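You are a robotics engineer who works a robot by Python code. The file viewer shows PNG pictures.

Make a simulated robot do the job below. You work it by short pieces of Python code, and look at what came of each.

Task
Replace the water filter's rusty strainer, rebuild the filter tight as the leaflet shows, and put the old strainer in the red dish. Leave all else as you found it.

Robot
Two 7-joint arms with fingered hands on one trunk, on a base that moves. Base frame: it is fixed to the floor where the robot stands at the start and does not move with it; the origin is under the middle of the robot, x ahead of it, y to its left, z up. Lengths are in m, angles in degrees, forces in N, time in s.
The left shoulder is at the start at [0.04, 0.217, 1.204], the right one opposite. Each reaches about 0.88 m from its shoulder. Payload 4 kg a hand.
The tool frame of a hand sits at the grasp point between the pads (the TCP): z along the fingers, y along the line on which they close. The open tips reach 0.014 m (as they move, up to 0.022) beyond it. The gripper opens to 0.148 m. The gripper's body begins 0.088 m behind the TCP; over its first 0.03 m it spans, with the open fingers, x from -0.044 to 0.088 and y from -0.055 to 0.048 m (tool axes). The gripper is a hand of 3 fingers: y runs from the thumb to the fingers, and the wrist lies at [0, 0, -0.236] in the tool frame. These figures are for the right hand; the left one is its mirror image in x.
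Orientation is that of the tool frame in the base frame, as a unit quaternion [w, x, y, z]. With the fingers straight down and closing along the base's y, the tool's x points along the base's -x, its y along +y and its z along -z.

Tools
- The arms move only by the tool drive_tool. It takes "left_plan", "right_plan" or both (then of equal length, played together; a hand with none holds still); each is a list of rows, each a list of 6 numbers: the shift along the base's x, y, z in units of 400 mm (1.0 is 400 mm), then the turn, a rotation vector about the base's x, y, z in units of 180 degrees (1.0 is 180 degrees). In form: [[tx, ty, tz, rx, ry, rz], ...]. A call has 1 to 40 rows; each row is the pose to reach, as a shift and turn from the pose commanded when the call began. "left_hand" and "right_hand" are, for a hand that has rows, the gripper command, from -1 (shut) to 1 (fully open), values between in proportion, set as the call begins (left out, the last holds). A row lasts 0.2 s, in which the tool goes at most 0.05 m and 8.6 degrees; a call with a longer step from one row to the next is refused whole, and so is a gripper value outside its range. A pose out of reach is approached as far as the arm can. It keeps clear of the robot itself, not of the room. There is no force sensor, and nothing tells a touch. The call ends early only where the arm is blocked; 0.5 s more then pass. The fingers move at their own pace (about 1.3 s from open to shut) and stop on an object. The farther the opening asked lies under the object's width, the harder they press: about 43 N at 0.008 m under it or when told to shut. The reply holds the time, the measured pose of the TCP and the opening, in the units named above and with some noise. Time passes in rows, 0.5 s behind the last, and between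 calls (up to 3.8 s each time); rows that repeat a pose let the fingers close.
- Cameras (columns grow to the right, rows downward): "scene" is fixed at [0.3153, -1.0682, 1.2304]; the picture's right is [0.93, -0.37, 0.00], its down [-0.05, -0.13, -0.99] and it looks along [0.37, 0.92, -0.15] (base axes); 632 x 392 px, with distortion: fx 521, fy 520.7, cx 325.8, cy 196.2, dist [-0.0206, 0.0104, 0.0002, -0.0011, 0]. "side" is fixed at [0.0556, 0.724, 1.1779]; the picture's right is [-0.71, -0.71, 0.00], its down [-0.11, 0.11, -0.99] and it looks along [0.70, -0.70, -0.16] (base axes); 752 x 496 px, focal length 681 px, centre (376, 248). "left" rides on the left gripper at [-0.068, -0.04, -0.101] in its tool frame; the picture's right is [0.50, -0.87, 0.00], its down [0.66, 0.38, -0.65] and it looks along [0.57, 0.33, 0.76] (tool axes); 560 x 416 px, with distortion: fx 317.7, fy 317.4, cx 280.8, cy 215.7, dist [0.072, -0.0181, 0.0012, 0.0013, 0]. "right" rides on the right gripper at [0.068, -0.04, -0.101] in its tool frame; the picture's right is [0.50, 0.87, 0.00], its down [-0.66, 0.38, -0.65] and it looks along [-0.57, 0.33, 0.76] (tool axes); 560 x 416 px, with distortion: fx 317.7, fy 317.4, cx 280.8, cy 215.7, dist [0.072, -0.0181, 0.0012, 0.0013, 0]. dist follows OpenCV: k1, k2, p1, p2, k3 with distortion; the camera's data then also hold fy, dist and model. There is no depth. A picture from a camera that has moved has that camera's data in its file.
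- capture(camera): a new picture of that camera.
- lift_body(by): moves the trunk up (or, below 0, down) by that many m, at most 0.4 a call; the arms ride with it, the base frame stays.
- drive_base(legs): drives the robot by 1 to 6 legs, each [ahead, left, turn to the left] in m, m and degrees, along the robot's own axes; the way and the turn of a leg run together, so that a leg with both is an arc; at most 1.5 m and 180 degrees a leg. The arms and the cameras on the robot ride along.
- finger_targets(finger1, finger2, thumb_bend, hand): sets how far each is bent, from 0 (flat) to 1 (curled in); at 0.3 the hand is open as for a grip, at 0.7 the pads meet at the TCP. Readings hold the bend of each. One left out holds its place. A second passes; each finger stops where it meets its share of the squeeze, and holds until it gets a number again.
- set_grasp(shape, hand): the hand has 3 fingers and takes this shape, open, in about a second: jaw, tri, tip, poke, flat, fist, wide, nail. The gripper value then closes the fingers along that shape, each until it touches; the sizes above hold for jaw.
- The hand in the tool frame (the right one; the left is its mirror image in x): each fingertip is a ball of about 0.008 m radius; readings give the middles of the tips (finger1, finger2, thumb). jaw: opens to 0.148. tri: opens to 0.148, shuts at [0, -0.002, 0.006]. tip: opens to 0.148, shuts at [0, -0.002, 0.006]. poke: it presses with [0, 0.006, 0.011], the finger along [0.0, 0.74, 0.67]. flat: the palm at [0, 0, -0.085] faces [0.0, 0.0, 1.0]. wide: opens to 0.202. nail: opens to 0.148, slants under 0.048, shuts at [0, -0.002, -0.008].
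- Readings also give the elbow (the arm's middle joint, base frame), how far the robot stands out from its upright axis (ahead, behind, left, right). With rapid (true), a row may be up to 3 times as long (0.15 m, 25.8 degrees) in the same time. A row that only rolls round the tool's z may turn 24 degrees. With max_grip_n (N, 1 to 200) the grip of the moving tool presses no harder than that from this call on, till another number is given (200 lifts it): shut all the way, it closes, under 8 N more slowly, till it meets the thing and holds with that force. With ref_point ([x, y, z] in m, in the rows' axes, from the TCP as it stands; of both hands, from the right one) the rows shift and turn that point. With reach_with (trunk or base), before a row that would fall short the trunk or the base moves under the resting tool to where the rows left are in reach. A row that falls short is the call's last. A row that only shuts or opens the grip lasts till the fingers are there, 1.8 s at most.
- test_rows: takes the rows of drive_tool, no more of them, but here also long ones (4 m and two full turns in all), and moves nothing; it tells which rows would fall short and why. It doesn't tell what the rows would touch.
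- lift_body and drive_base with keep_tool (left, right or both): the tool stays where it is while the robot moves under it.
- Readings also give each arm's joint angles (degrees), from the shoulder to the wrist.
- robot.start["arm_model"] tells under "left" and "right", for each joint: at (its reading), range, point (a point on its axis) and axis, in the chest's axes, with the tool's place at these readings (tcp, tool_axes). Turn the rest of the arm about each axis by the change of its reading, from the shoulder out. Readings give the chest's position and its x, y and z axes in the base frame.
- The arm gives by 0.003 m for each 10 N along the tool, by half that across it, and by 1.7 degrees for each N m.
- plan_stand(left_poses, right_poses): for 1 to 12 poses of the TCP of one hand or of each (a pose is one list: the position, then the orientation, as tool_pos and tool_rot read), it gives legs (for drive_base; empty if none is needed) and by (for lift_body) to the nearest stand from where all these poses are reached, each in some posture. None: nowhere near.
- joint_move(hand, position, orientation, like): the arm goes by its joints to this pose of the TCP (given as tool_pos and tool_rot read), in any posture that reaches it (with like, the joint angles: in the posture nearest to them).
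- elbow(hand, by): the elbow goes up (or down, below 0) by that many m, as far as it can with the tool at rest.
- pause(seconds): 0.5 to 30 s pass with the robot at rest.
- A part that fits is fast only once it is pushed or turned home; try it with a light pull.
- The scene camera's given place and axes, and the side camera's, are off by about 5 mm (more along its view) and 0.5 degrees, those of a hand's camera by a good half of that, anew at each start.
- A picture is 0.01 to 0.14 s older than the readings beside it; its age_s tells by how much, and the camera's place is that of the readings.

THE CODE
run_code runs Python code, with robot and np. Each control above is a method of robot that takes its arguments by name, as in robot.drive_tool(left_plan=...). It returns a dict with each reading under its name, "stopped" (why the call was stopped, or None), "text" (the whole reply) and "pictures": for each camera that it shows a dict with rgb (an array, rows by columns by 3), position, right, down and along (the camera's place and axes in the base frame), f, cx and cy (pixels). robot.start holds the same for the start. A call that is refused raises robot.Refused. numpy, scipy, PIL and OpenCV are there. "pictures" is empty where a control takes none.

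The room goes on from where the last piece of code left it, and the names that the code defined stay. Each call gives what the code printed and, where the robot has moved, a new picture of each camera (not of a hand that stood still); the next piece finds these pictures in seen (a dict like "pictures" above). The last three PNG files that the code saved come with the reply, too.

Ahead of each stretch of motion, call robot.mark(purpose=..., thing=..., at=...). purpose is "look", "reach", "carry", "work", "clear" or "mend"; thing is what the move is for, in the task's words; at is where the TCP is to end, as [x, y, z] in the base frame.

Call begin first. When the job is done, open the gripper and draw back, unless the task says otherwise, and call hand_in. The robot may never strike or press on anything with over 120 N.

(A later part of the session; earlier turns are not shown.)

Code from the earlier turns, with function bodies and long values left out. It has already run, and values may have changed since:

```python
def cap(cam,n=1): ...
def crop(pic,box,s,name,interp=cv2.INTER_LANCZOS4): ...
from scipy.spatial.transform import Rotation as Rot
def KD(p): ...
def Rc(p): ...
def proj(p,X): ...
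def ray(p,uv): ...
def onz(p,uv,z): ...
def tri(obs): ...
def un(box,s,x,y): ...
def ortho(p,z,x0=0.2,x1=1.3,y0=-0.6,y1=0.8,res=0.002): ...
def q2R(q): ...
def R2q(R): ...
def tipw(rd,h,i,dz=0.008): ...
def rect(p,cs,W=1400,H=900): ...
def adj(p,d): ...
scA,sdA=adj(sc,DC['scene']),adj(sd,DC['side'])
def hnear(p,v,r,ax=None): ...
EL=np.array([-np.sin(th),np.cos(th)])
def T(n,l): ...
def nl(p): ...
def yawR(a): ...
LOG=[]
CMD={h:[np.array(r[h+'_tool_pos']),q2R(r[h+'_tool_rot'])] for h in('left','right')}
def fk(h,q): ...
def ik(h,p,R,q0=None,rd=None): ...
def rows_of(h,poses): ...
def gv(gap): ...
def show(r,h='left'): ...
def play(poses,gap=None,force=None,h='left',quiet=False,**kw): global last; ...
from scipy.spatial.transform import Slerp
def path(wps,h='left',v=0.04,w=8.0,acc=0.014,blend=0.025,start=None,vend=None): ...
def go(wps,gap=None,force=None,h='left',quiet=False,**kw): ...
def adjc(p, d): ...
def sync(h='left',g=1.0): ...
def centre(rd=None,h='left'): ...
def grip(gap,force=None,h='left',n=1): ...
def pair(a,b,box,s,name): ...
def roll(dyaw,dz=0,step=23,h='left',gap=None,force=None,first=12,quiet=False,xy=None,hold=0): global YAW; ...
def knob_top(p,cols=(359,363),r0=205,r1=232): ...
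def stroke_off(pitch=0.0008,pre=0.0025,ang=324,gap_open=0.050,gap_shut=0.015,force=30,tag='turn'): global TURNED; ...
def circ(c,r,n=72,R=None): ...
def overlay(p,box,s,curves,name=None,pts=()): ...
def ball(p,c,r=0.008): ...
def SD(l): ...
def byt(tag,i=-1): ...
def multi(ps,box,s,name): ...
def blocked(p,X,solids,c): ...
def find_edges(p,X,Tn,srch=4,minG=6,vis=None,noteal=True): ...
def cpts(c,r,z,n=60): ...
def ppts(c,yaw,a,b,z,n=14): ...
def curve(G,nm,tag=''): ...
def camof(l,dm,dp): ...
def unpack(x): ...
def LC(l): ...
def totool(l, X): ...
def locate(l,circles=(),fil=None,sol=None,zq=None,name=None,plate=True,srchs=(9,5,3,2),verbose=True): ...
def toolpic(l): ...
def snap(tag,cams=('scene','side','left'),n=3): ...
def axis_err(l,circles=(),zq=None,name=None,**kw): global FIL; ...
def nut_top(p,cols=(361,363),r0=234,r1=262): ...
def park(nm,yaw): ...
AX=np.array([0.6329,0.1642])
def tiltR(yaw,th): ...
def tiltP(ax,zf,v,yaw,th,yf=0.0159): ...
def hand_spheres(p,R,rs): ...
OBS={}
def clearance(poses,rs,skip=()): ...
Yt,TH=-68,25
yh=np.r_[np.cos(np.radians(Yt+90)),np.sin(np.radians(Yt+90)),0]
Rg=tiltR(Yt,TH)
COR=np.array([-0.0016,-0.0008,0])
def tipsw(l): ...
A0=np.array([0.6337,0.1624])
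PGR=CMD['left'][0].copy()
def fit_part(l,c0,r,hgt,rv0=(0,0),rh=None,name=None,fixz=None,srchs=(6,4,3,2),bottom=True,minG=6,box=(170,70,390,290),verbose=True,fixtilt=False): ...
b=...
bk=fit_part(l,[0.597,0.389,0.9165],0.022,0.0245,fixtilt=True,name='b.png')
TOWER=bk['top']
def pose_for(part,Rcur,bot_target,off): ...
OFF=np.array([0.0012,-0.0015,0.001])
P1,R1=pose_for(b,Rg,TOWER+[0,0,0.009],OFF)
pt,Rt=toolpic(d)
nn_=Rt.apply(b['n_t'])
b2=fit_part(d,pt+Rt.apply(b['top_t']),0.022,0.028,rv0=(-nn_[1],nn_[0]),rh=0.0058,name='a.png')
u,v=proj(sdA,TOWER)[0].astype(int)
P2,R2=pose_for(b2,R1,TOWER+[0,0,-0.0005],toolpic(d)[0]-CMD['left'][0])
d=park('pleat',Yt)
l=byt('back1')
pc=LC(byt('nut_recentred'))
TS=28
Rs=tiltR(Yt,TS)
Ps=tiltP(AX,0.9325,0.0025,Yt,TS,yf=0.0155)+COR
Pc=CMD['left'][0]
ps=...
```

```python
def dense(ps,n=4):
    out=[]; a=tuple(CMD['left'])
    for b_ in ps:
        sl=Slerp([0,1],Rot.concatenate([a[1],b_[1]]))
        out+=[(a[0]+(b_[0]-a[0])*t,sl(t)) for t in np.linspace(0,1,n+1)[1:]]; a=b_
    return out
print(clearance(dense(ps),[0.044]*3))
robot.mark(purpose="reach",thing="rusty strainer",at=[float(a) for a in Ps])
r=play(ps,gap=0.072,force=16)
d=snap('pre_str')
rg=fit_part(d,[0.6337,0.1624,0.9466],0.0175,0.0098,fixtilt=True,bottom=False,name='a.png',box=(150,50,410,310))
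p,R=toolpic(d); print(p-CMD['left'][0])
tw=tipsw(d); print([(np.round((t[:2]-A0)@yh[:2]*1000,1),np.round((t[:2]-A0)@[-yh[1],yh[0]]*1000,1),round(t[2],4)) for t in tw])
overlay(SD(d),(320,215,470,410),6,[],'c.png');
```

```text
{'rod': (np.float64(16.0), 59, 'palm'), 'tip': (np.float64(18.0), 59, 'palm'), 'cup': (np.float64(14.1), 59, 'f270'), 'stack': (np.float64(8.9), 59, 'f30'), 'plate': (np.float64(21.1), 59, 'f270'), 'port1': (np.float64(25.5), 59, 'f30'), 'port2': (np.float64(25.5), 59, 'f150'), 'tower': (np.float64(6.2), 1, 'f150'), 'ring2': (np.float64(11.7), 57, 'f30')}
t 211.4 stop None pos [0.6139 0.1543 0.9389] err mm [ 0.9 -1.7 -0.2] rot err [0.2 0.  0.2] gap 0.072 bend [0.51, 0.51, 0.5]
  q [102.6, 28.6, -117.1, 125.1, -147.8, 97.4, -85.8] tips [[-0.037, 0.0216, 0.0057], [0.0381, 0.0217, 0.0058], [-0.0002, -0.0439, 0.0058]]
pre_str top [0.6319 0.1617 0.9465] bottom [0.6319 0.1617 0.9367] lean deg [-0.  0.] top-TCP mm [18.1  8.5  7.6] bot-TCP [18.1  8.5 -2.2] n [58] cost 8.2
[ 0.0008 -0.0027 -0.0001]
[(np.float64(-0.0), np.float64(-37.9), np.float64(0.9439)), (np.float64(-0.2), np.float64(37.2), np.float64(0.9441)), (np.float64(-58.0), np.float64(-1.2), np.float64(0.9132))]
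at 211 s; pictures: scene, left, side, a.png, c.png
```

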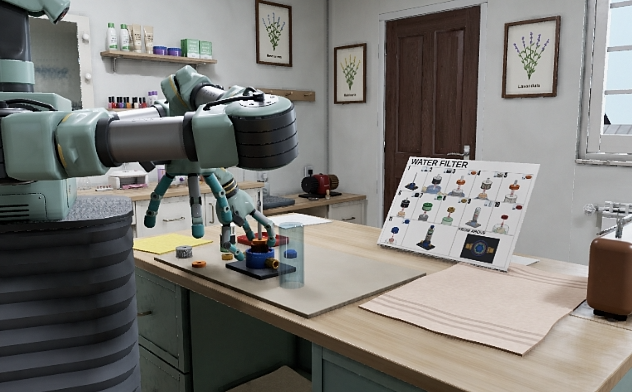

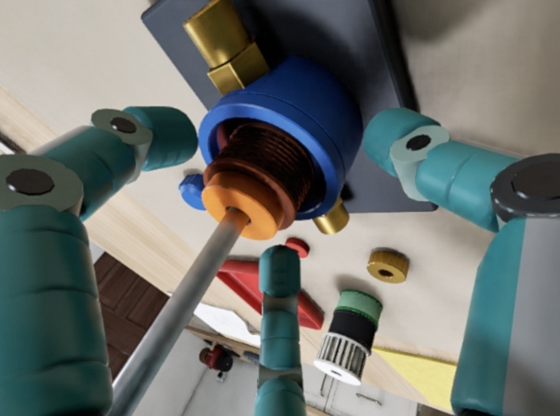

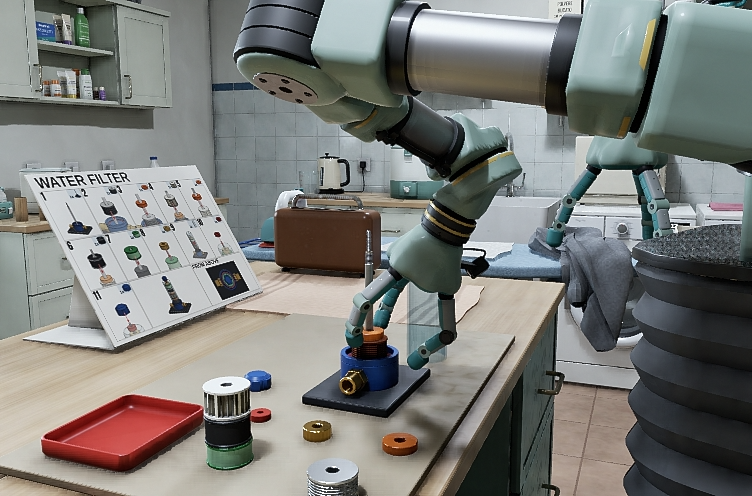

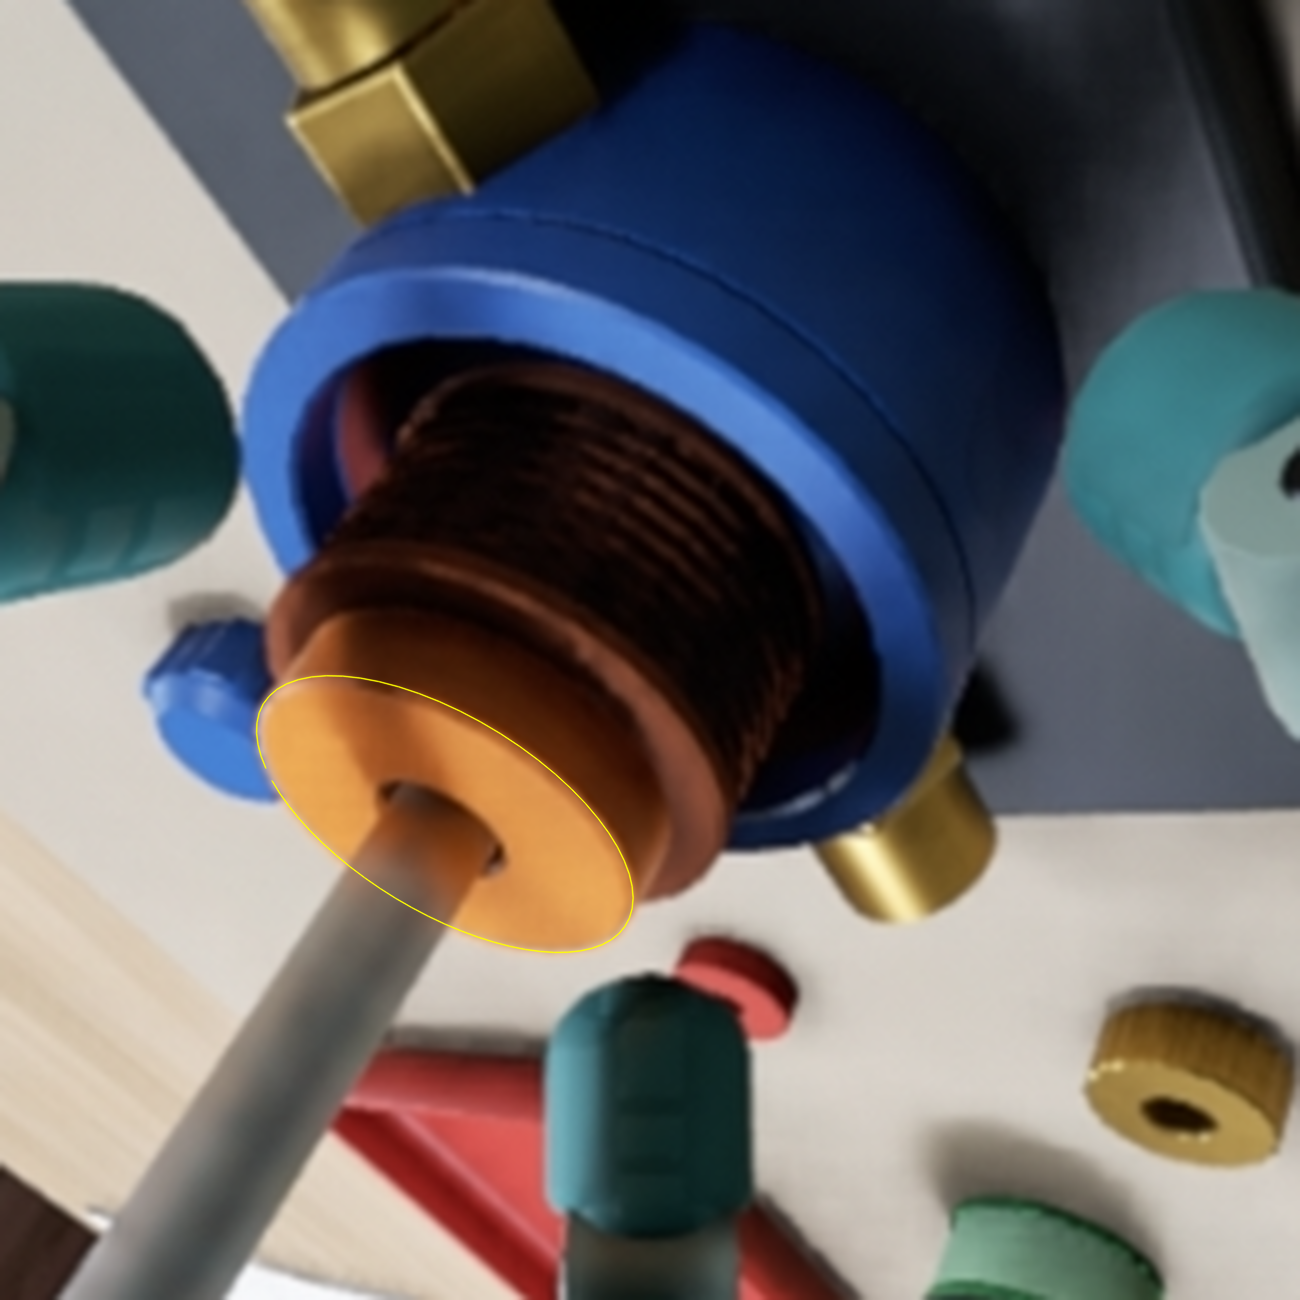

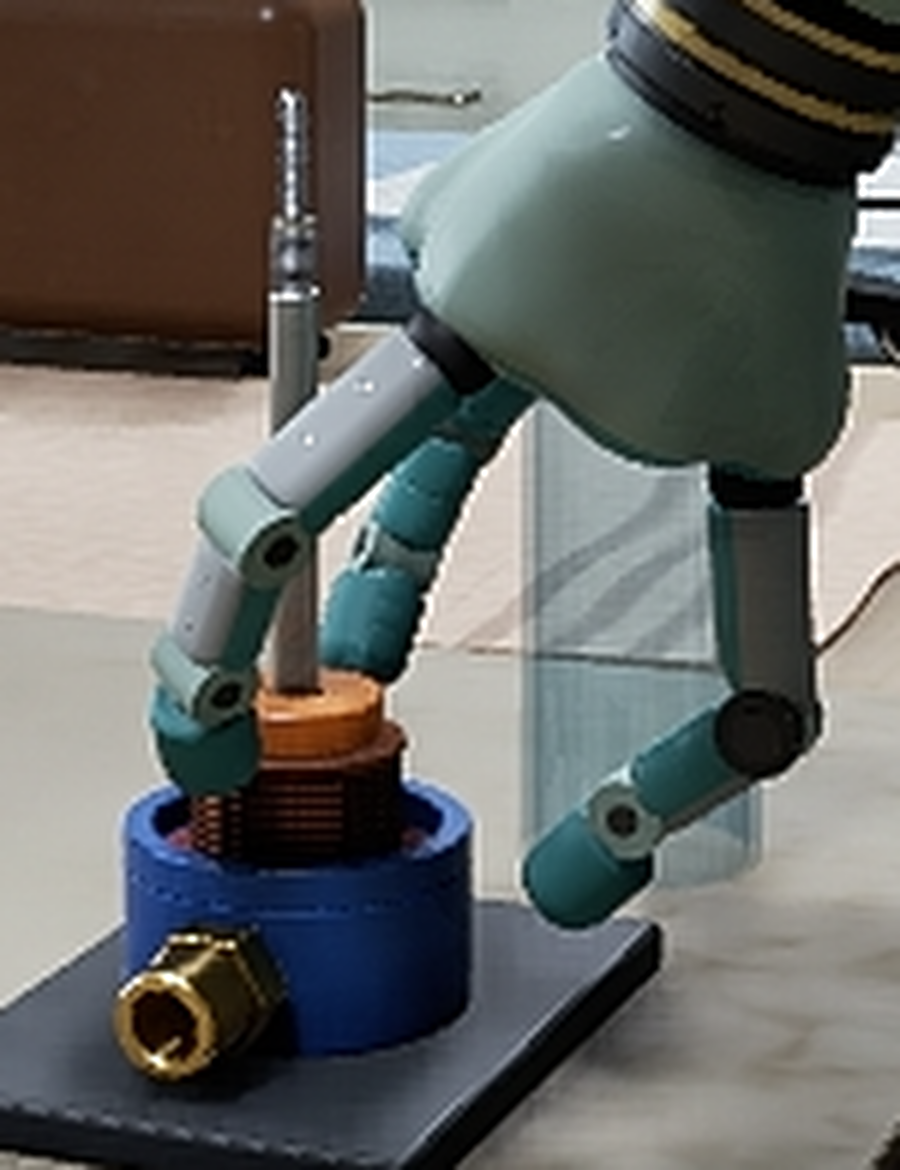

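```python
Pn=CMD['left'][0]+0.0072*yh+[0,0,-0.0078]
r=go([(Pn,Rs)],v=0.005,acc=0.004)
r=robot.finger_targets(finger1=0.64,finger2=0.64,hand='left'); last=r; show(r)
d=snap('pinch_str')
rg=fit_part(d,[0.6337,0.1624,0.9466],0.0175,0.0098,fixtilt=True,bottom=False,name='a.png',box=(150,50,410,310))
tw=tipsw(d); c_=rg['top'][:2]; print([(np.round((t[:2]-c_)@yh[:2]*1000,1),np.round((t[:2]-c_)@[-yh[1],yh[0]]*1000,1),round(t[2],4)) for t in tw])
overlay(SD(d),(320,250,460,410),7,[],'c.png');
```

```text
t 212.6 stop None pos [0.6185 0.1565 0.931 ] err mm [-1.1 -2.2 -0.3] rot err [ 0.2 -0.2  0.2] gap 0.072 bend [0.51, 0.51, 0.5]
  q [101.7, 29.0, -117.7, 123.9, -148.5, 96.3, -86.2] tips [[-0.037, 0.0216, 0.0057], [0.0381, 0.0217, 0.0058], [-0.0002, -0.0439, 0.0058]]
t 214.0 stop None pos [0.6199 0.157  0.9336] err mm [ 0.3 -1.7  2.3] rot err [ 0.3 -0.2  0.2] gap 0.0497 bend [0.57, 0.57, 0.5]
  q [101.8, 29.1, -117.7, 123.8, -148.5, 96.3, -86.2] tips [[-0.0277, 0.0152, 0.0079], [0.0279, 0.0151, 0.0095], [-0.0002, -0.0439, 0.0058]]
pinch_str top [0.6312 0.1599 0.9479] bottom [0.6312 0.1599 0.9381] lean deg [-0.  0.] top-TCP mm [10.9  3.5 15.2] bot-TCP [10.9  3.5  5.4] n [55] cost 6.2
[(np.float64(5.8), np.float64(-26.8), np.float64(0.9329)), (np.float64(6.3), np.float64(28.8), np.float64(0.9315)), (np.float64(-47.4), np.float64(0.6), np.float64(0.9067))]
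at 214 s; pictures: scene, left, side, a.png, c.png
```

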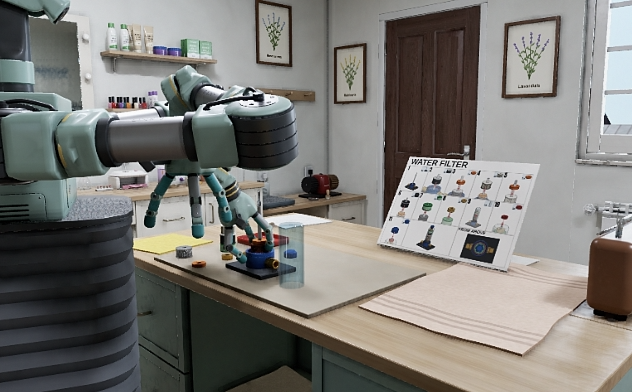

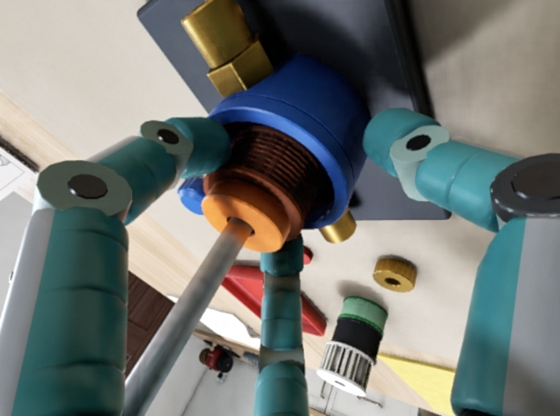

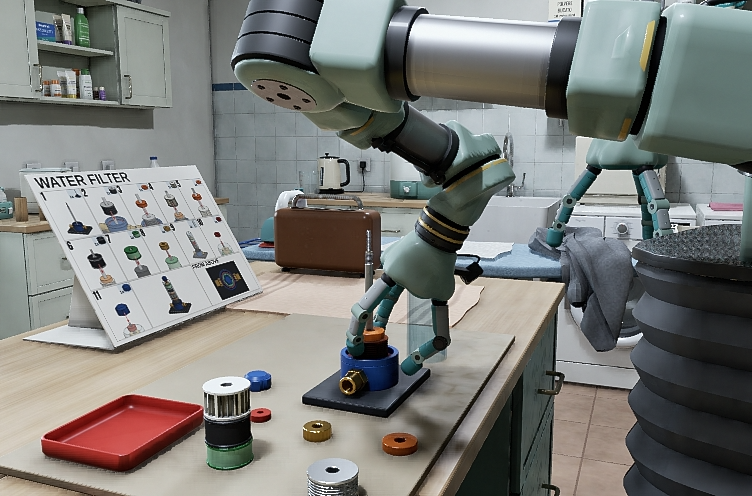

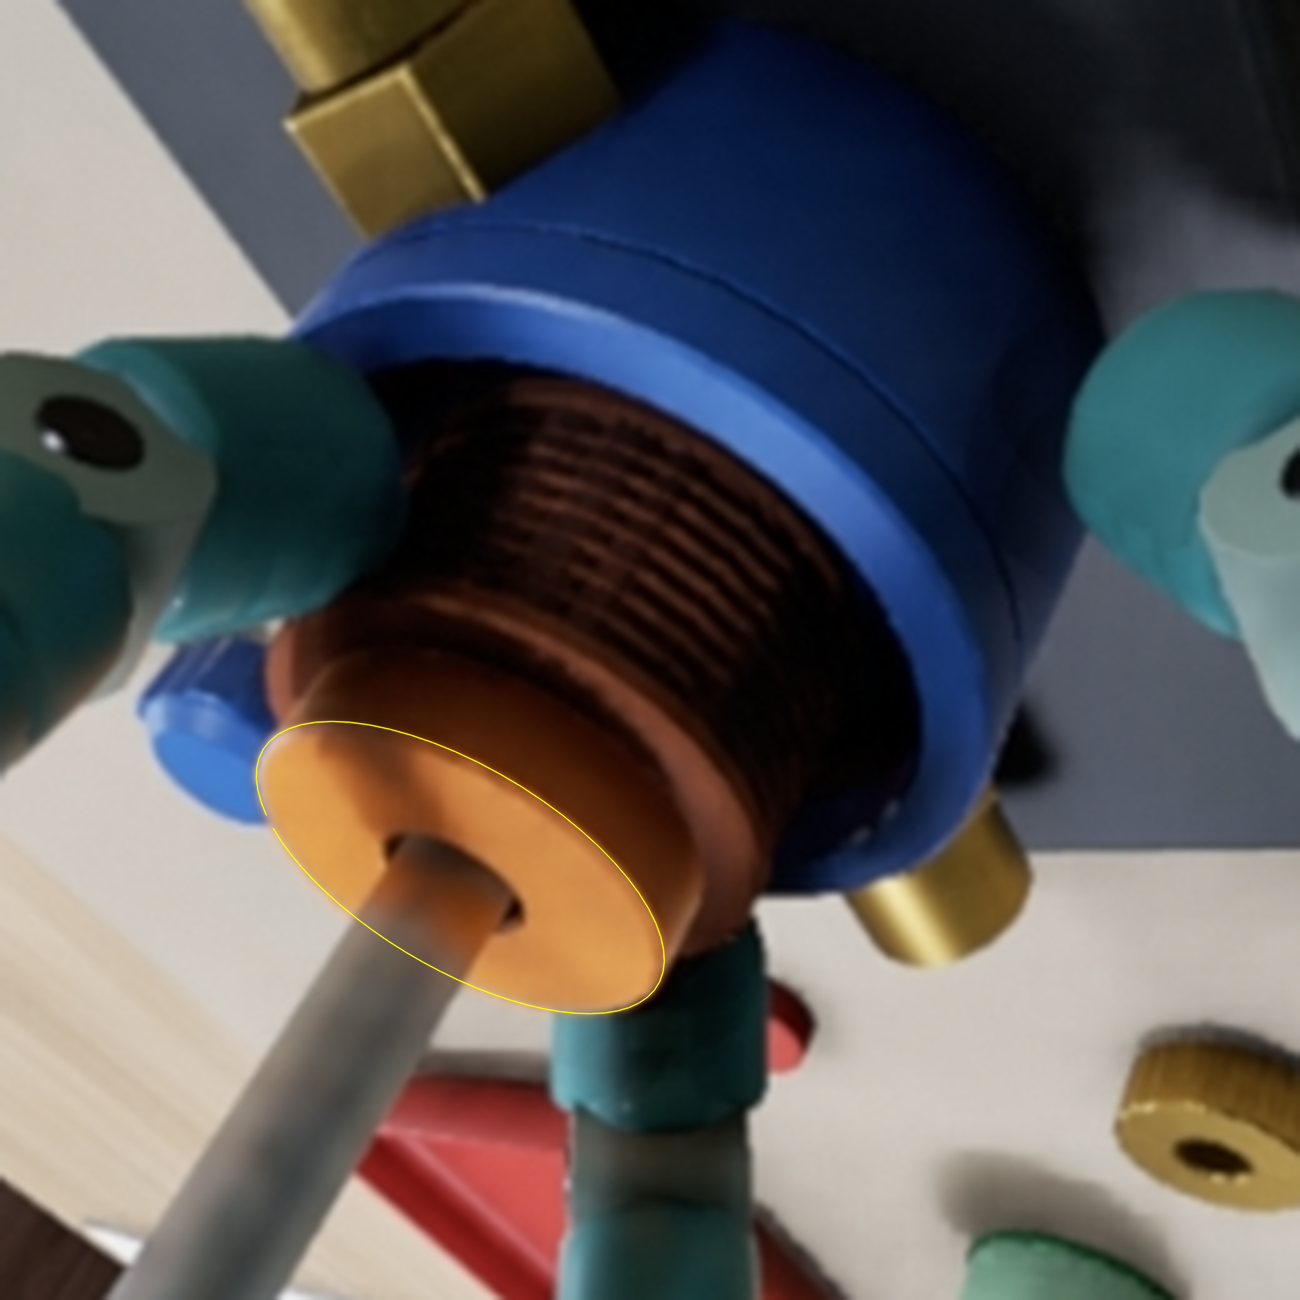

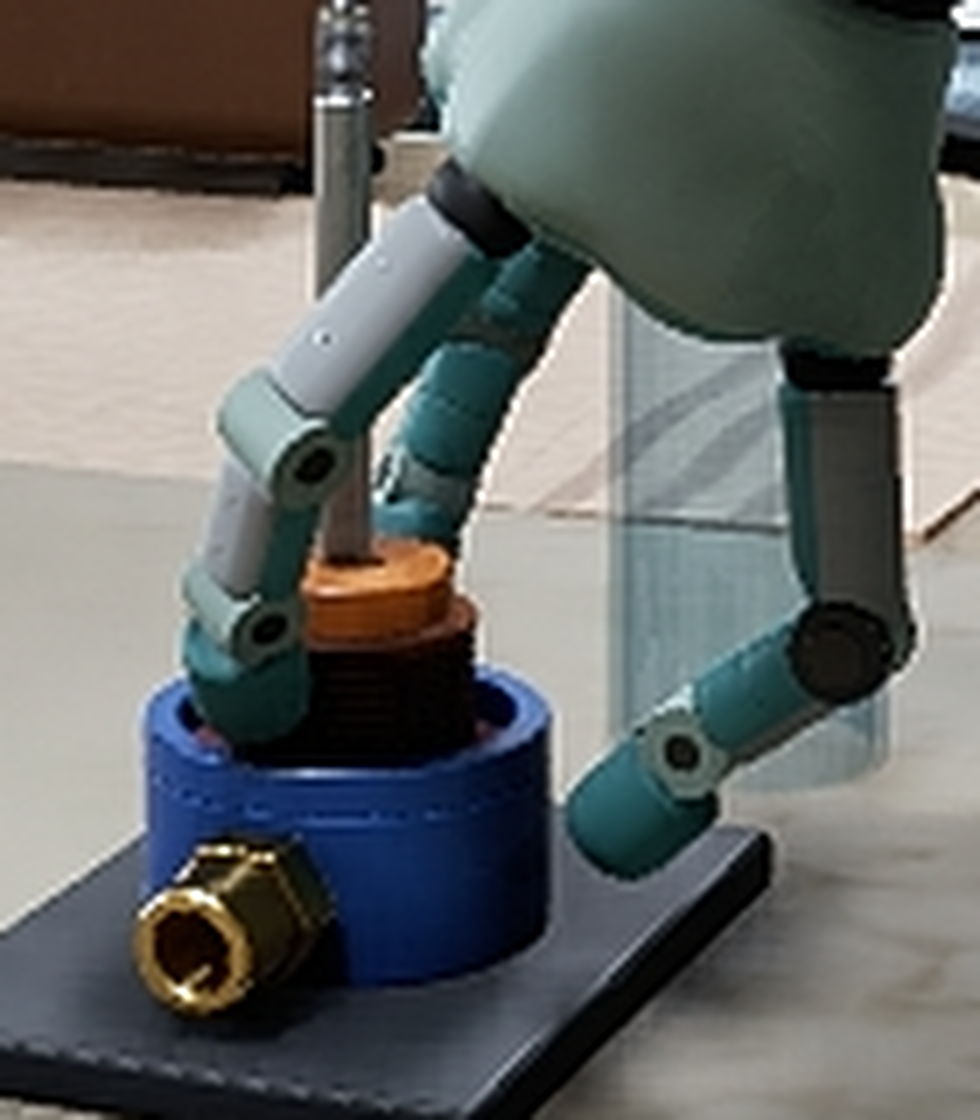

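```python
DISH=T(0.825,0.126)
robot.mark(purpose="carry",thing="rusty strainer",at=[*DISH,0.897])
Pp=CMD['left'][0].copy()
r=go([(Pp+[0,0,0.056],Rs)],v=0.012,acc=0.004,vend=0.006)
d=snap('lift_str')
overlay(SD(d),(320,220,460,390),7,[],'c.png'); multi([l['left'] for l in LOG[-2:]],(170,90,370,280),4,'a.png')
```

```text
t 216.0 stop None pos [0.6218 0.1576 0.9879] err mm [ 2.2 -1.1  0.6] rot err [0.2 0.  0.1] gap 0.0485 bend [0.57, 0.57, 0.5]
  q [108.6, 30.1, -114.5, 124.7, -140.9, 98.0, -90.6] tips [[-0.0264, 0.0141, 0.0092], [0.0285, 0.0143, 0.0092], [-0.0002, -0.0439, 0.0058]]
at 216 s; pictures: scene, left, side, c.png, a.png
```

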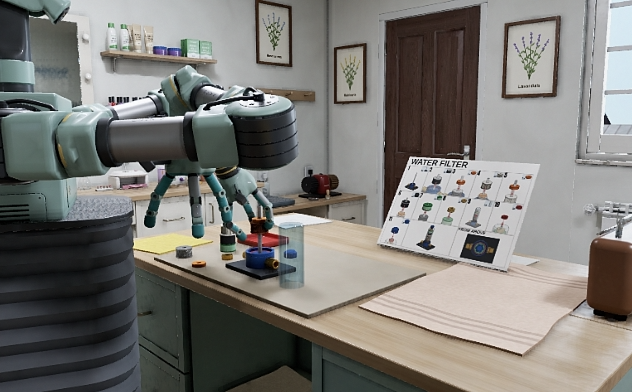

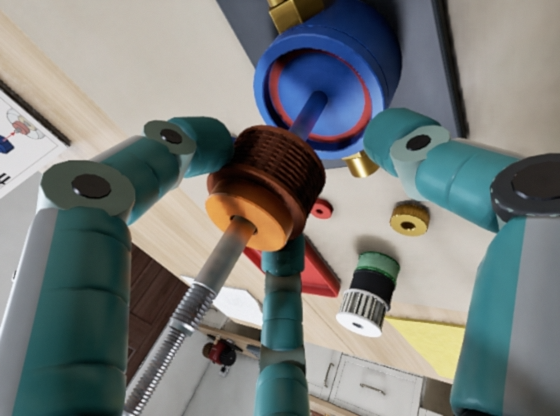

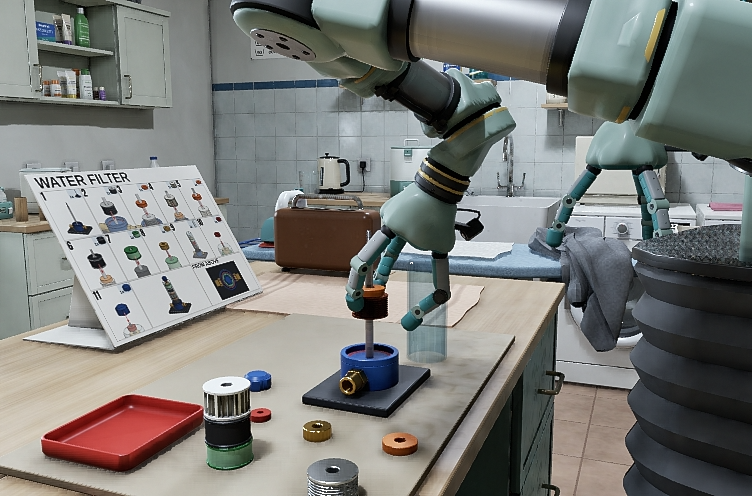

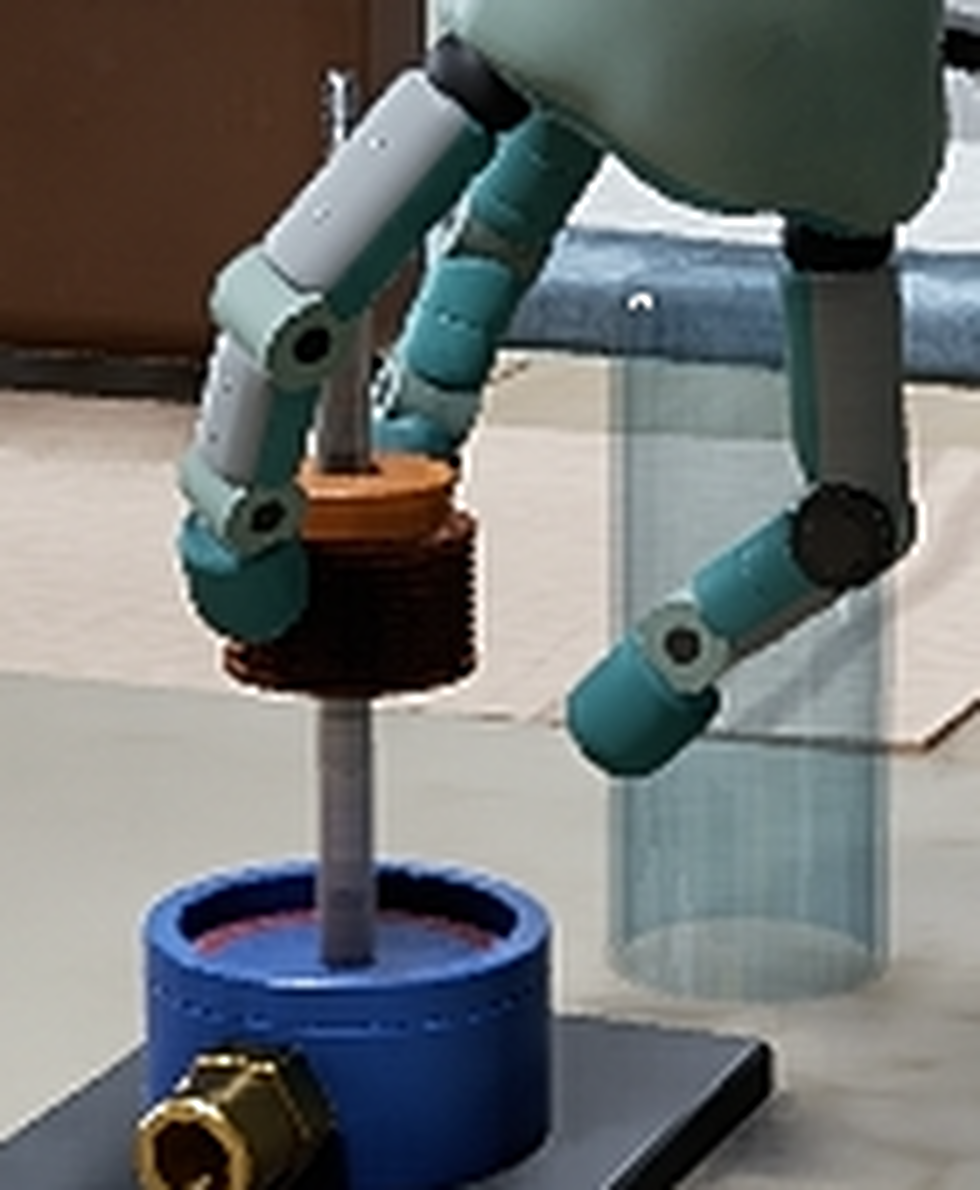

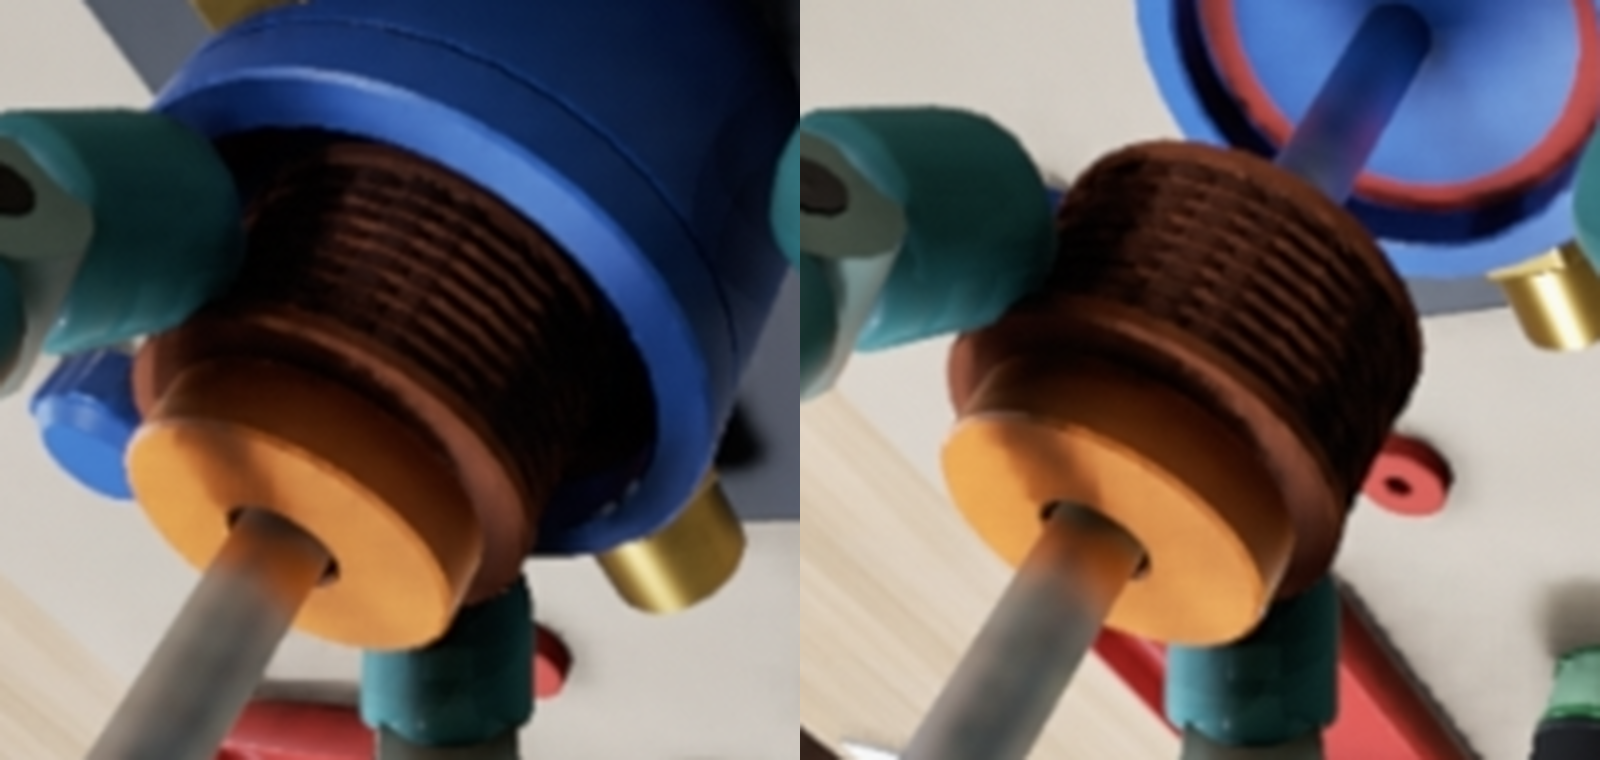

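```python
pin=np.array([0,0.014,0.009]); C0=CMD['left'][0]+Rs.apply(pin)+0.001*yh
ps=[]
for s in [0.1,0.28,0.5,0.72,0.9,1.0]:
    R_=tiltR(Yt,TS+(9-TS)*s); ps.append((C0+[0,0,0.028*s]-R_.apply(pin),R_))
OBS.pop('ring2'); OBS.pop('stack')
print(clearance(ps,[0.031,0.031,0.044]))
r=play(ps)
d=snap('pivot_str')
overlay(SD(d),(320,200,460,340),7,[],'c.png'); multi([l['left'] for l in LOG[-2:]],(170,90,370,280),4,'a.png')
```

```text
{'rod': (np.float64(13.2), 0, 'f30'), 'tip': (np.float64(15.2), 0, 'f30')}
t 217.6 stop None pos [0.6226 0.1572 1.0227] err mm [ 0.8 -2.4  2.1] rot err [-0.2 -0.1 -0.3] gap 0.048 bend [0.57, 0.57, 0.5]
  q [109.8, 34.3, -107.1, 109.9, -114.7, 95.8, -113.4] tips [[-0.0264, 0.0132, 0.0093], [0.0281, 0.0137, 0.008], [-0.0002, -0.0439, 0.0058]]
at 218 s; pictures: scene, left, side, c.png, a.png
```

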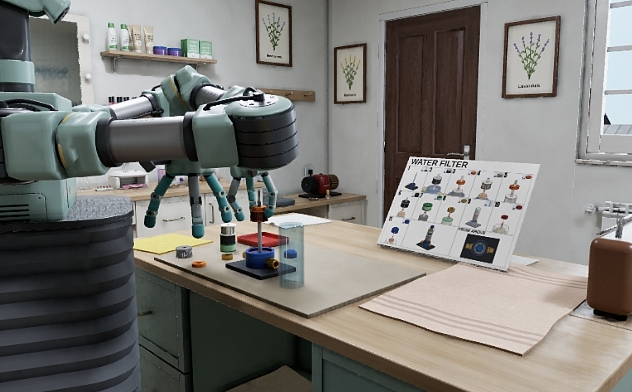

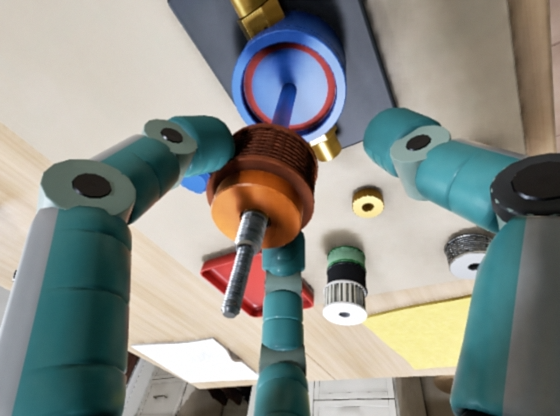

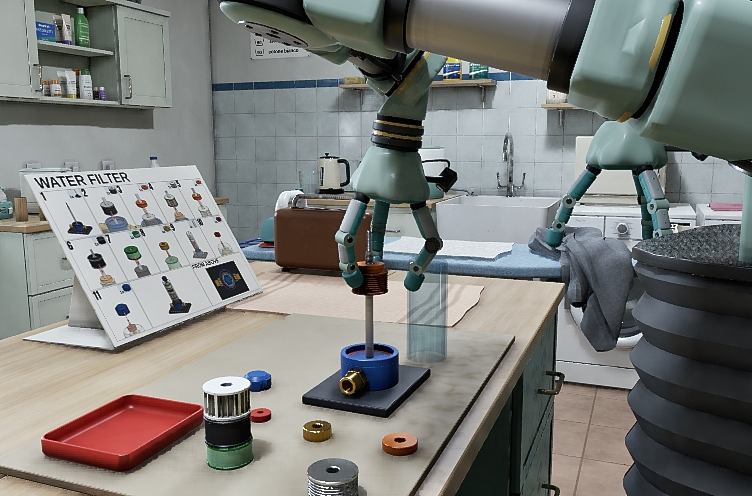

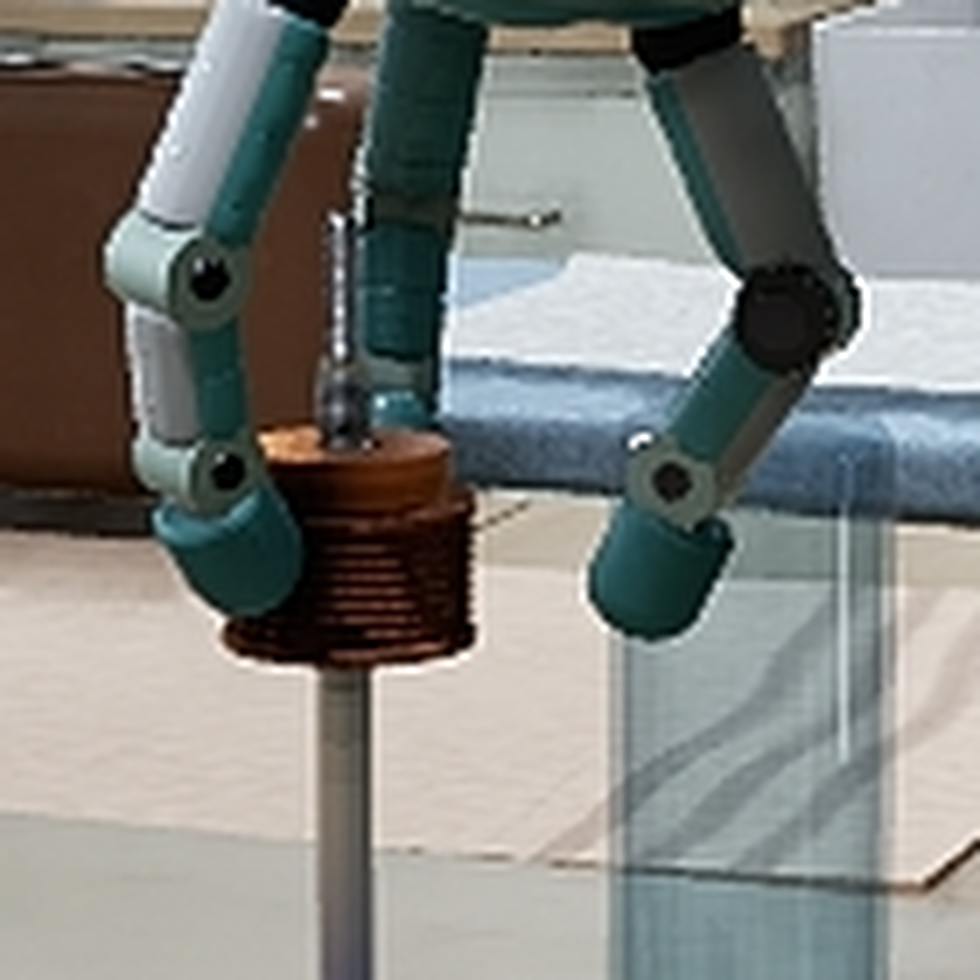

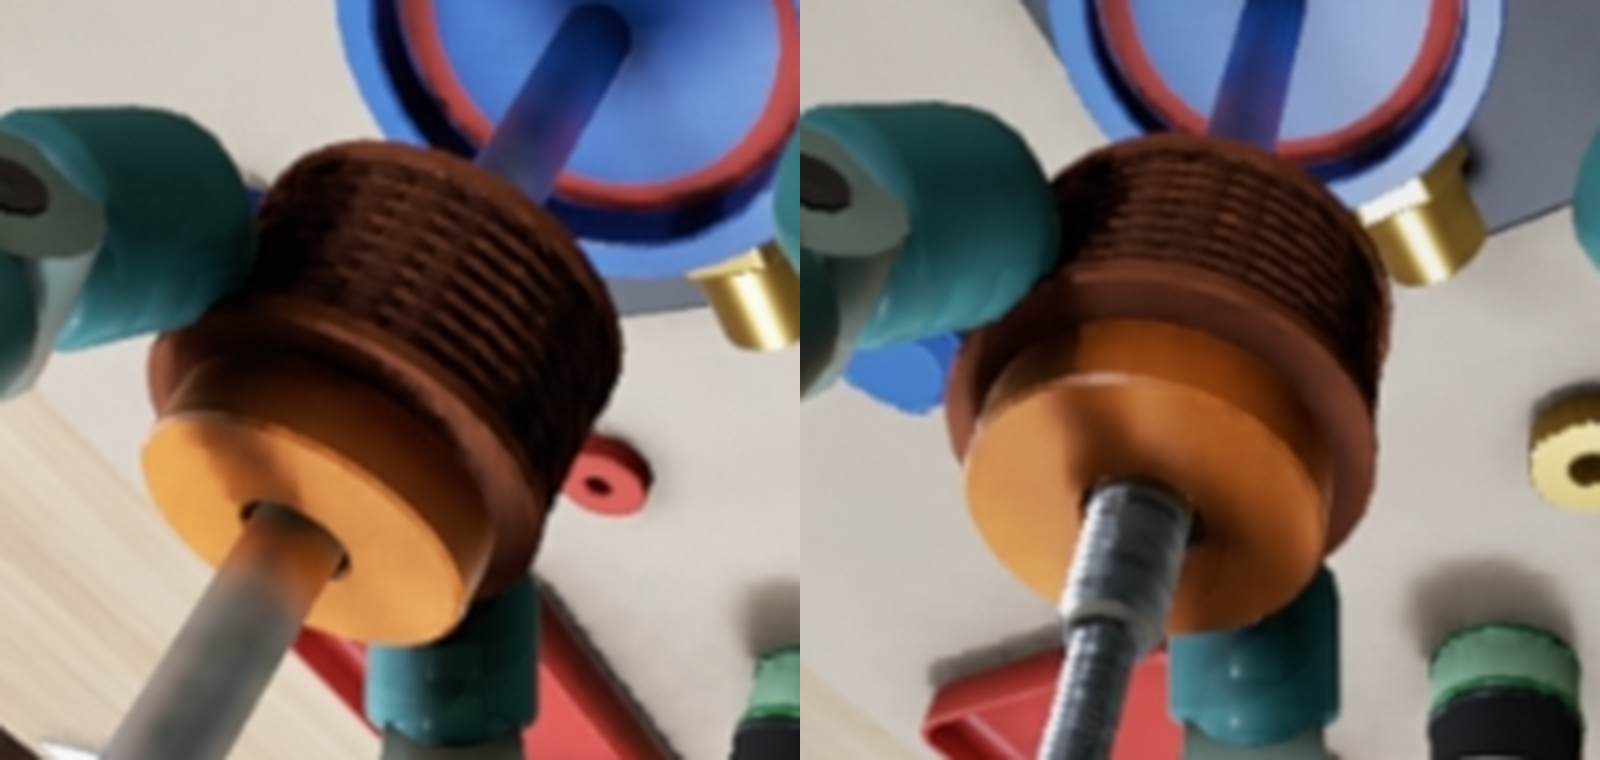

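```python
r=robot.finger_targets(thumb_bend=0.69,hand='left'); last=r; show(r)
R9=CMD['left'][1]; Pq=CMD['left'][0].copy()
d=snap('thumb_str'); pt,Rt=toolpic(d)
s0=fit_part(d,[0.6337,0.1624,pt[2]+0.0085],0.0175,0.0098,bottom=False,fixtilt=True,name='b.png')
r=go([(Pq+[0,0,0.058],R9)],v=0.014,acc=0.005,vend=0.007)
d=snap('top_str'); pt,Rt=toolpic(d)
s1=fit_part(d,pt+Rt.apply(s0['top_t']),0.0175,0.0098,rh=0.0058,bottom=False,name='a.png')
overlay(SD(d),(320,160,460,300),7,[],'c.png');
```

```text
t 218.7 stop None pos [0.6224 0.157  1.0226] err mm [ 0.6 -2.6  2. ] rot err [-0.1 -0.2 -0.3] gap 0.029 bend [0.57, 0.57, 0.66]
  q [109.8, 34.2, -107.1, 110.0, -114.8, 95.8, -113.2] tips [[-0.0264, 0.0132, 0.0093], [0.0281, 0.0137, 0.008], [-0.0001, -0.0212, 0.0087]]
thumb_str top [0.6325 0.1611 1.0319] bottom [0.6325 0.1611 1.0221] lean deg [ 0. -0.] top-TCP mm [9.4 3.3 8.8] bot-TCP [ 9.3  3.3 -1. ] n [50] cost 16.5
t 220.5 stop None pos [0.6227 0.1566 1.0792] err mm [ 0.9 -3.   0.6] rot err [-0.1 -0.2 -0.4] gap 0.029 bend [0.57, 0.57, 0.66]
  q [116.0, 33.7, -105.6, 107.1, -109.9, 100.5, -118.7] tips [[-0.0264, 0.0132, 0.0093], [0.0281, 0.0137, 0.008], [-0.0001, -0.0212, 0.0087]]
top_str top [0.6346 0.1606 1.0875] bottom [0.6345 0.1607 1.0777] lean deg [ 0.7 -0.8] top-TCP mm [9.7 3.5 8.6] bot-TCP [ 9.6  3.6 -1.2] n [48, 20] cost 18.1
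at 220 s; pictures: scene, left, side, b.png, a.png, c.png
```

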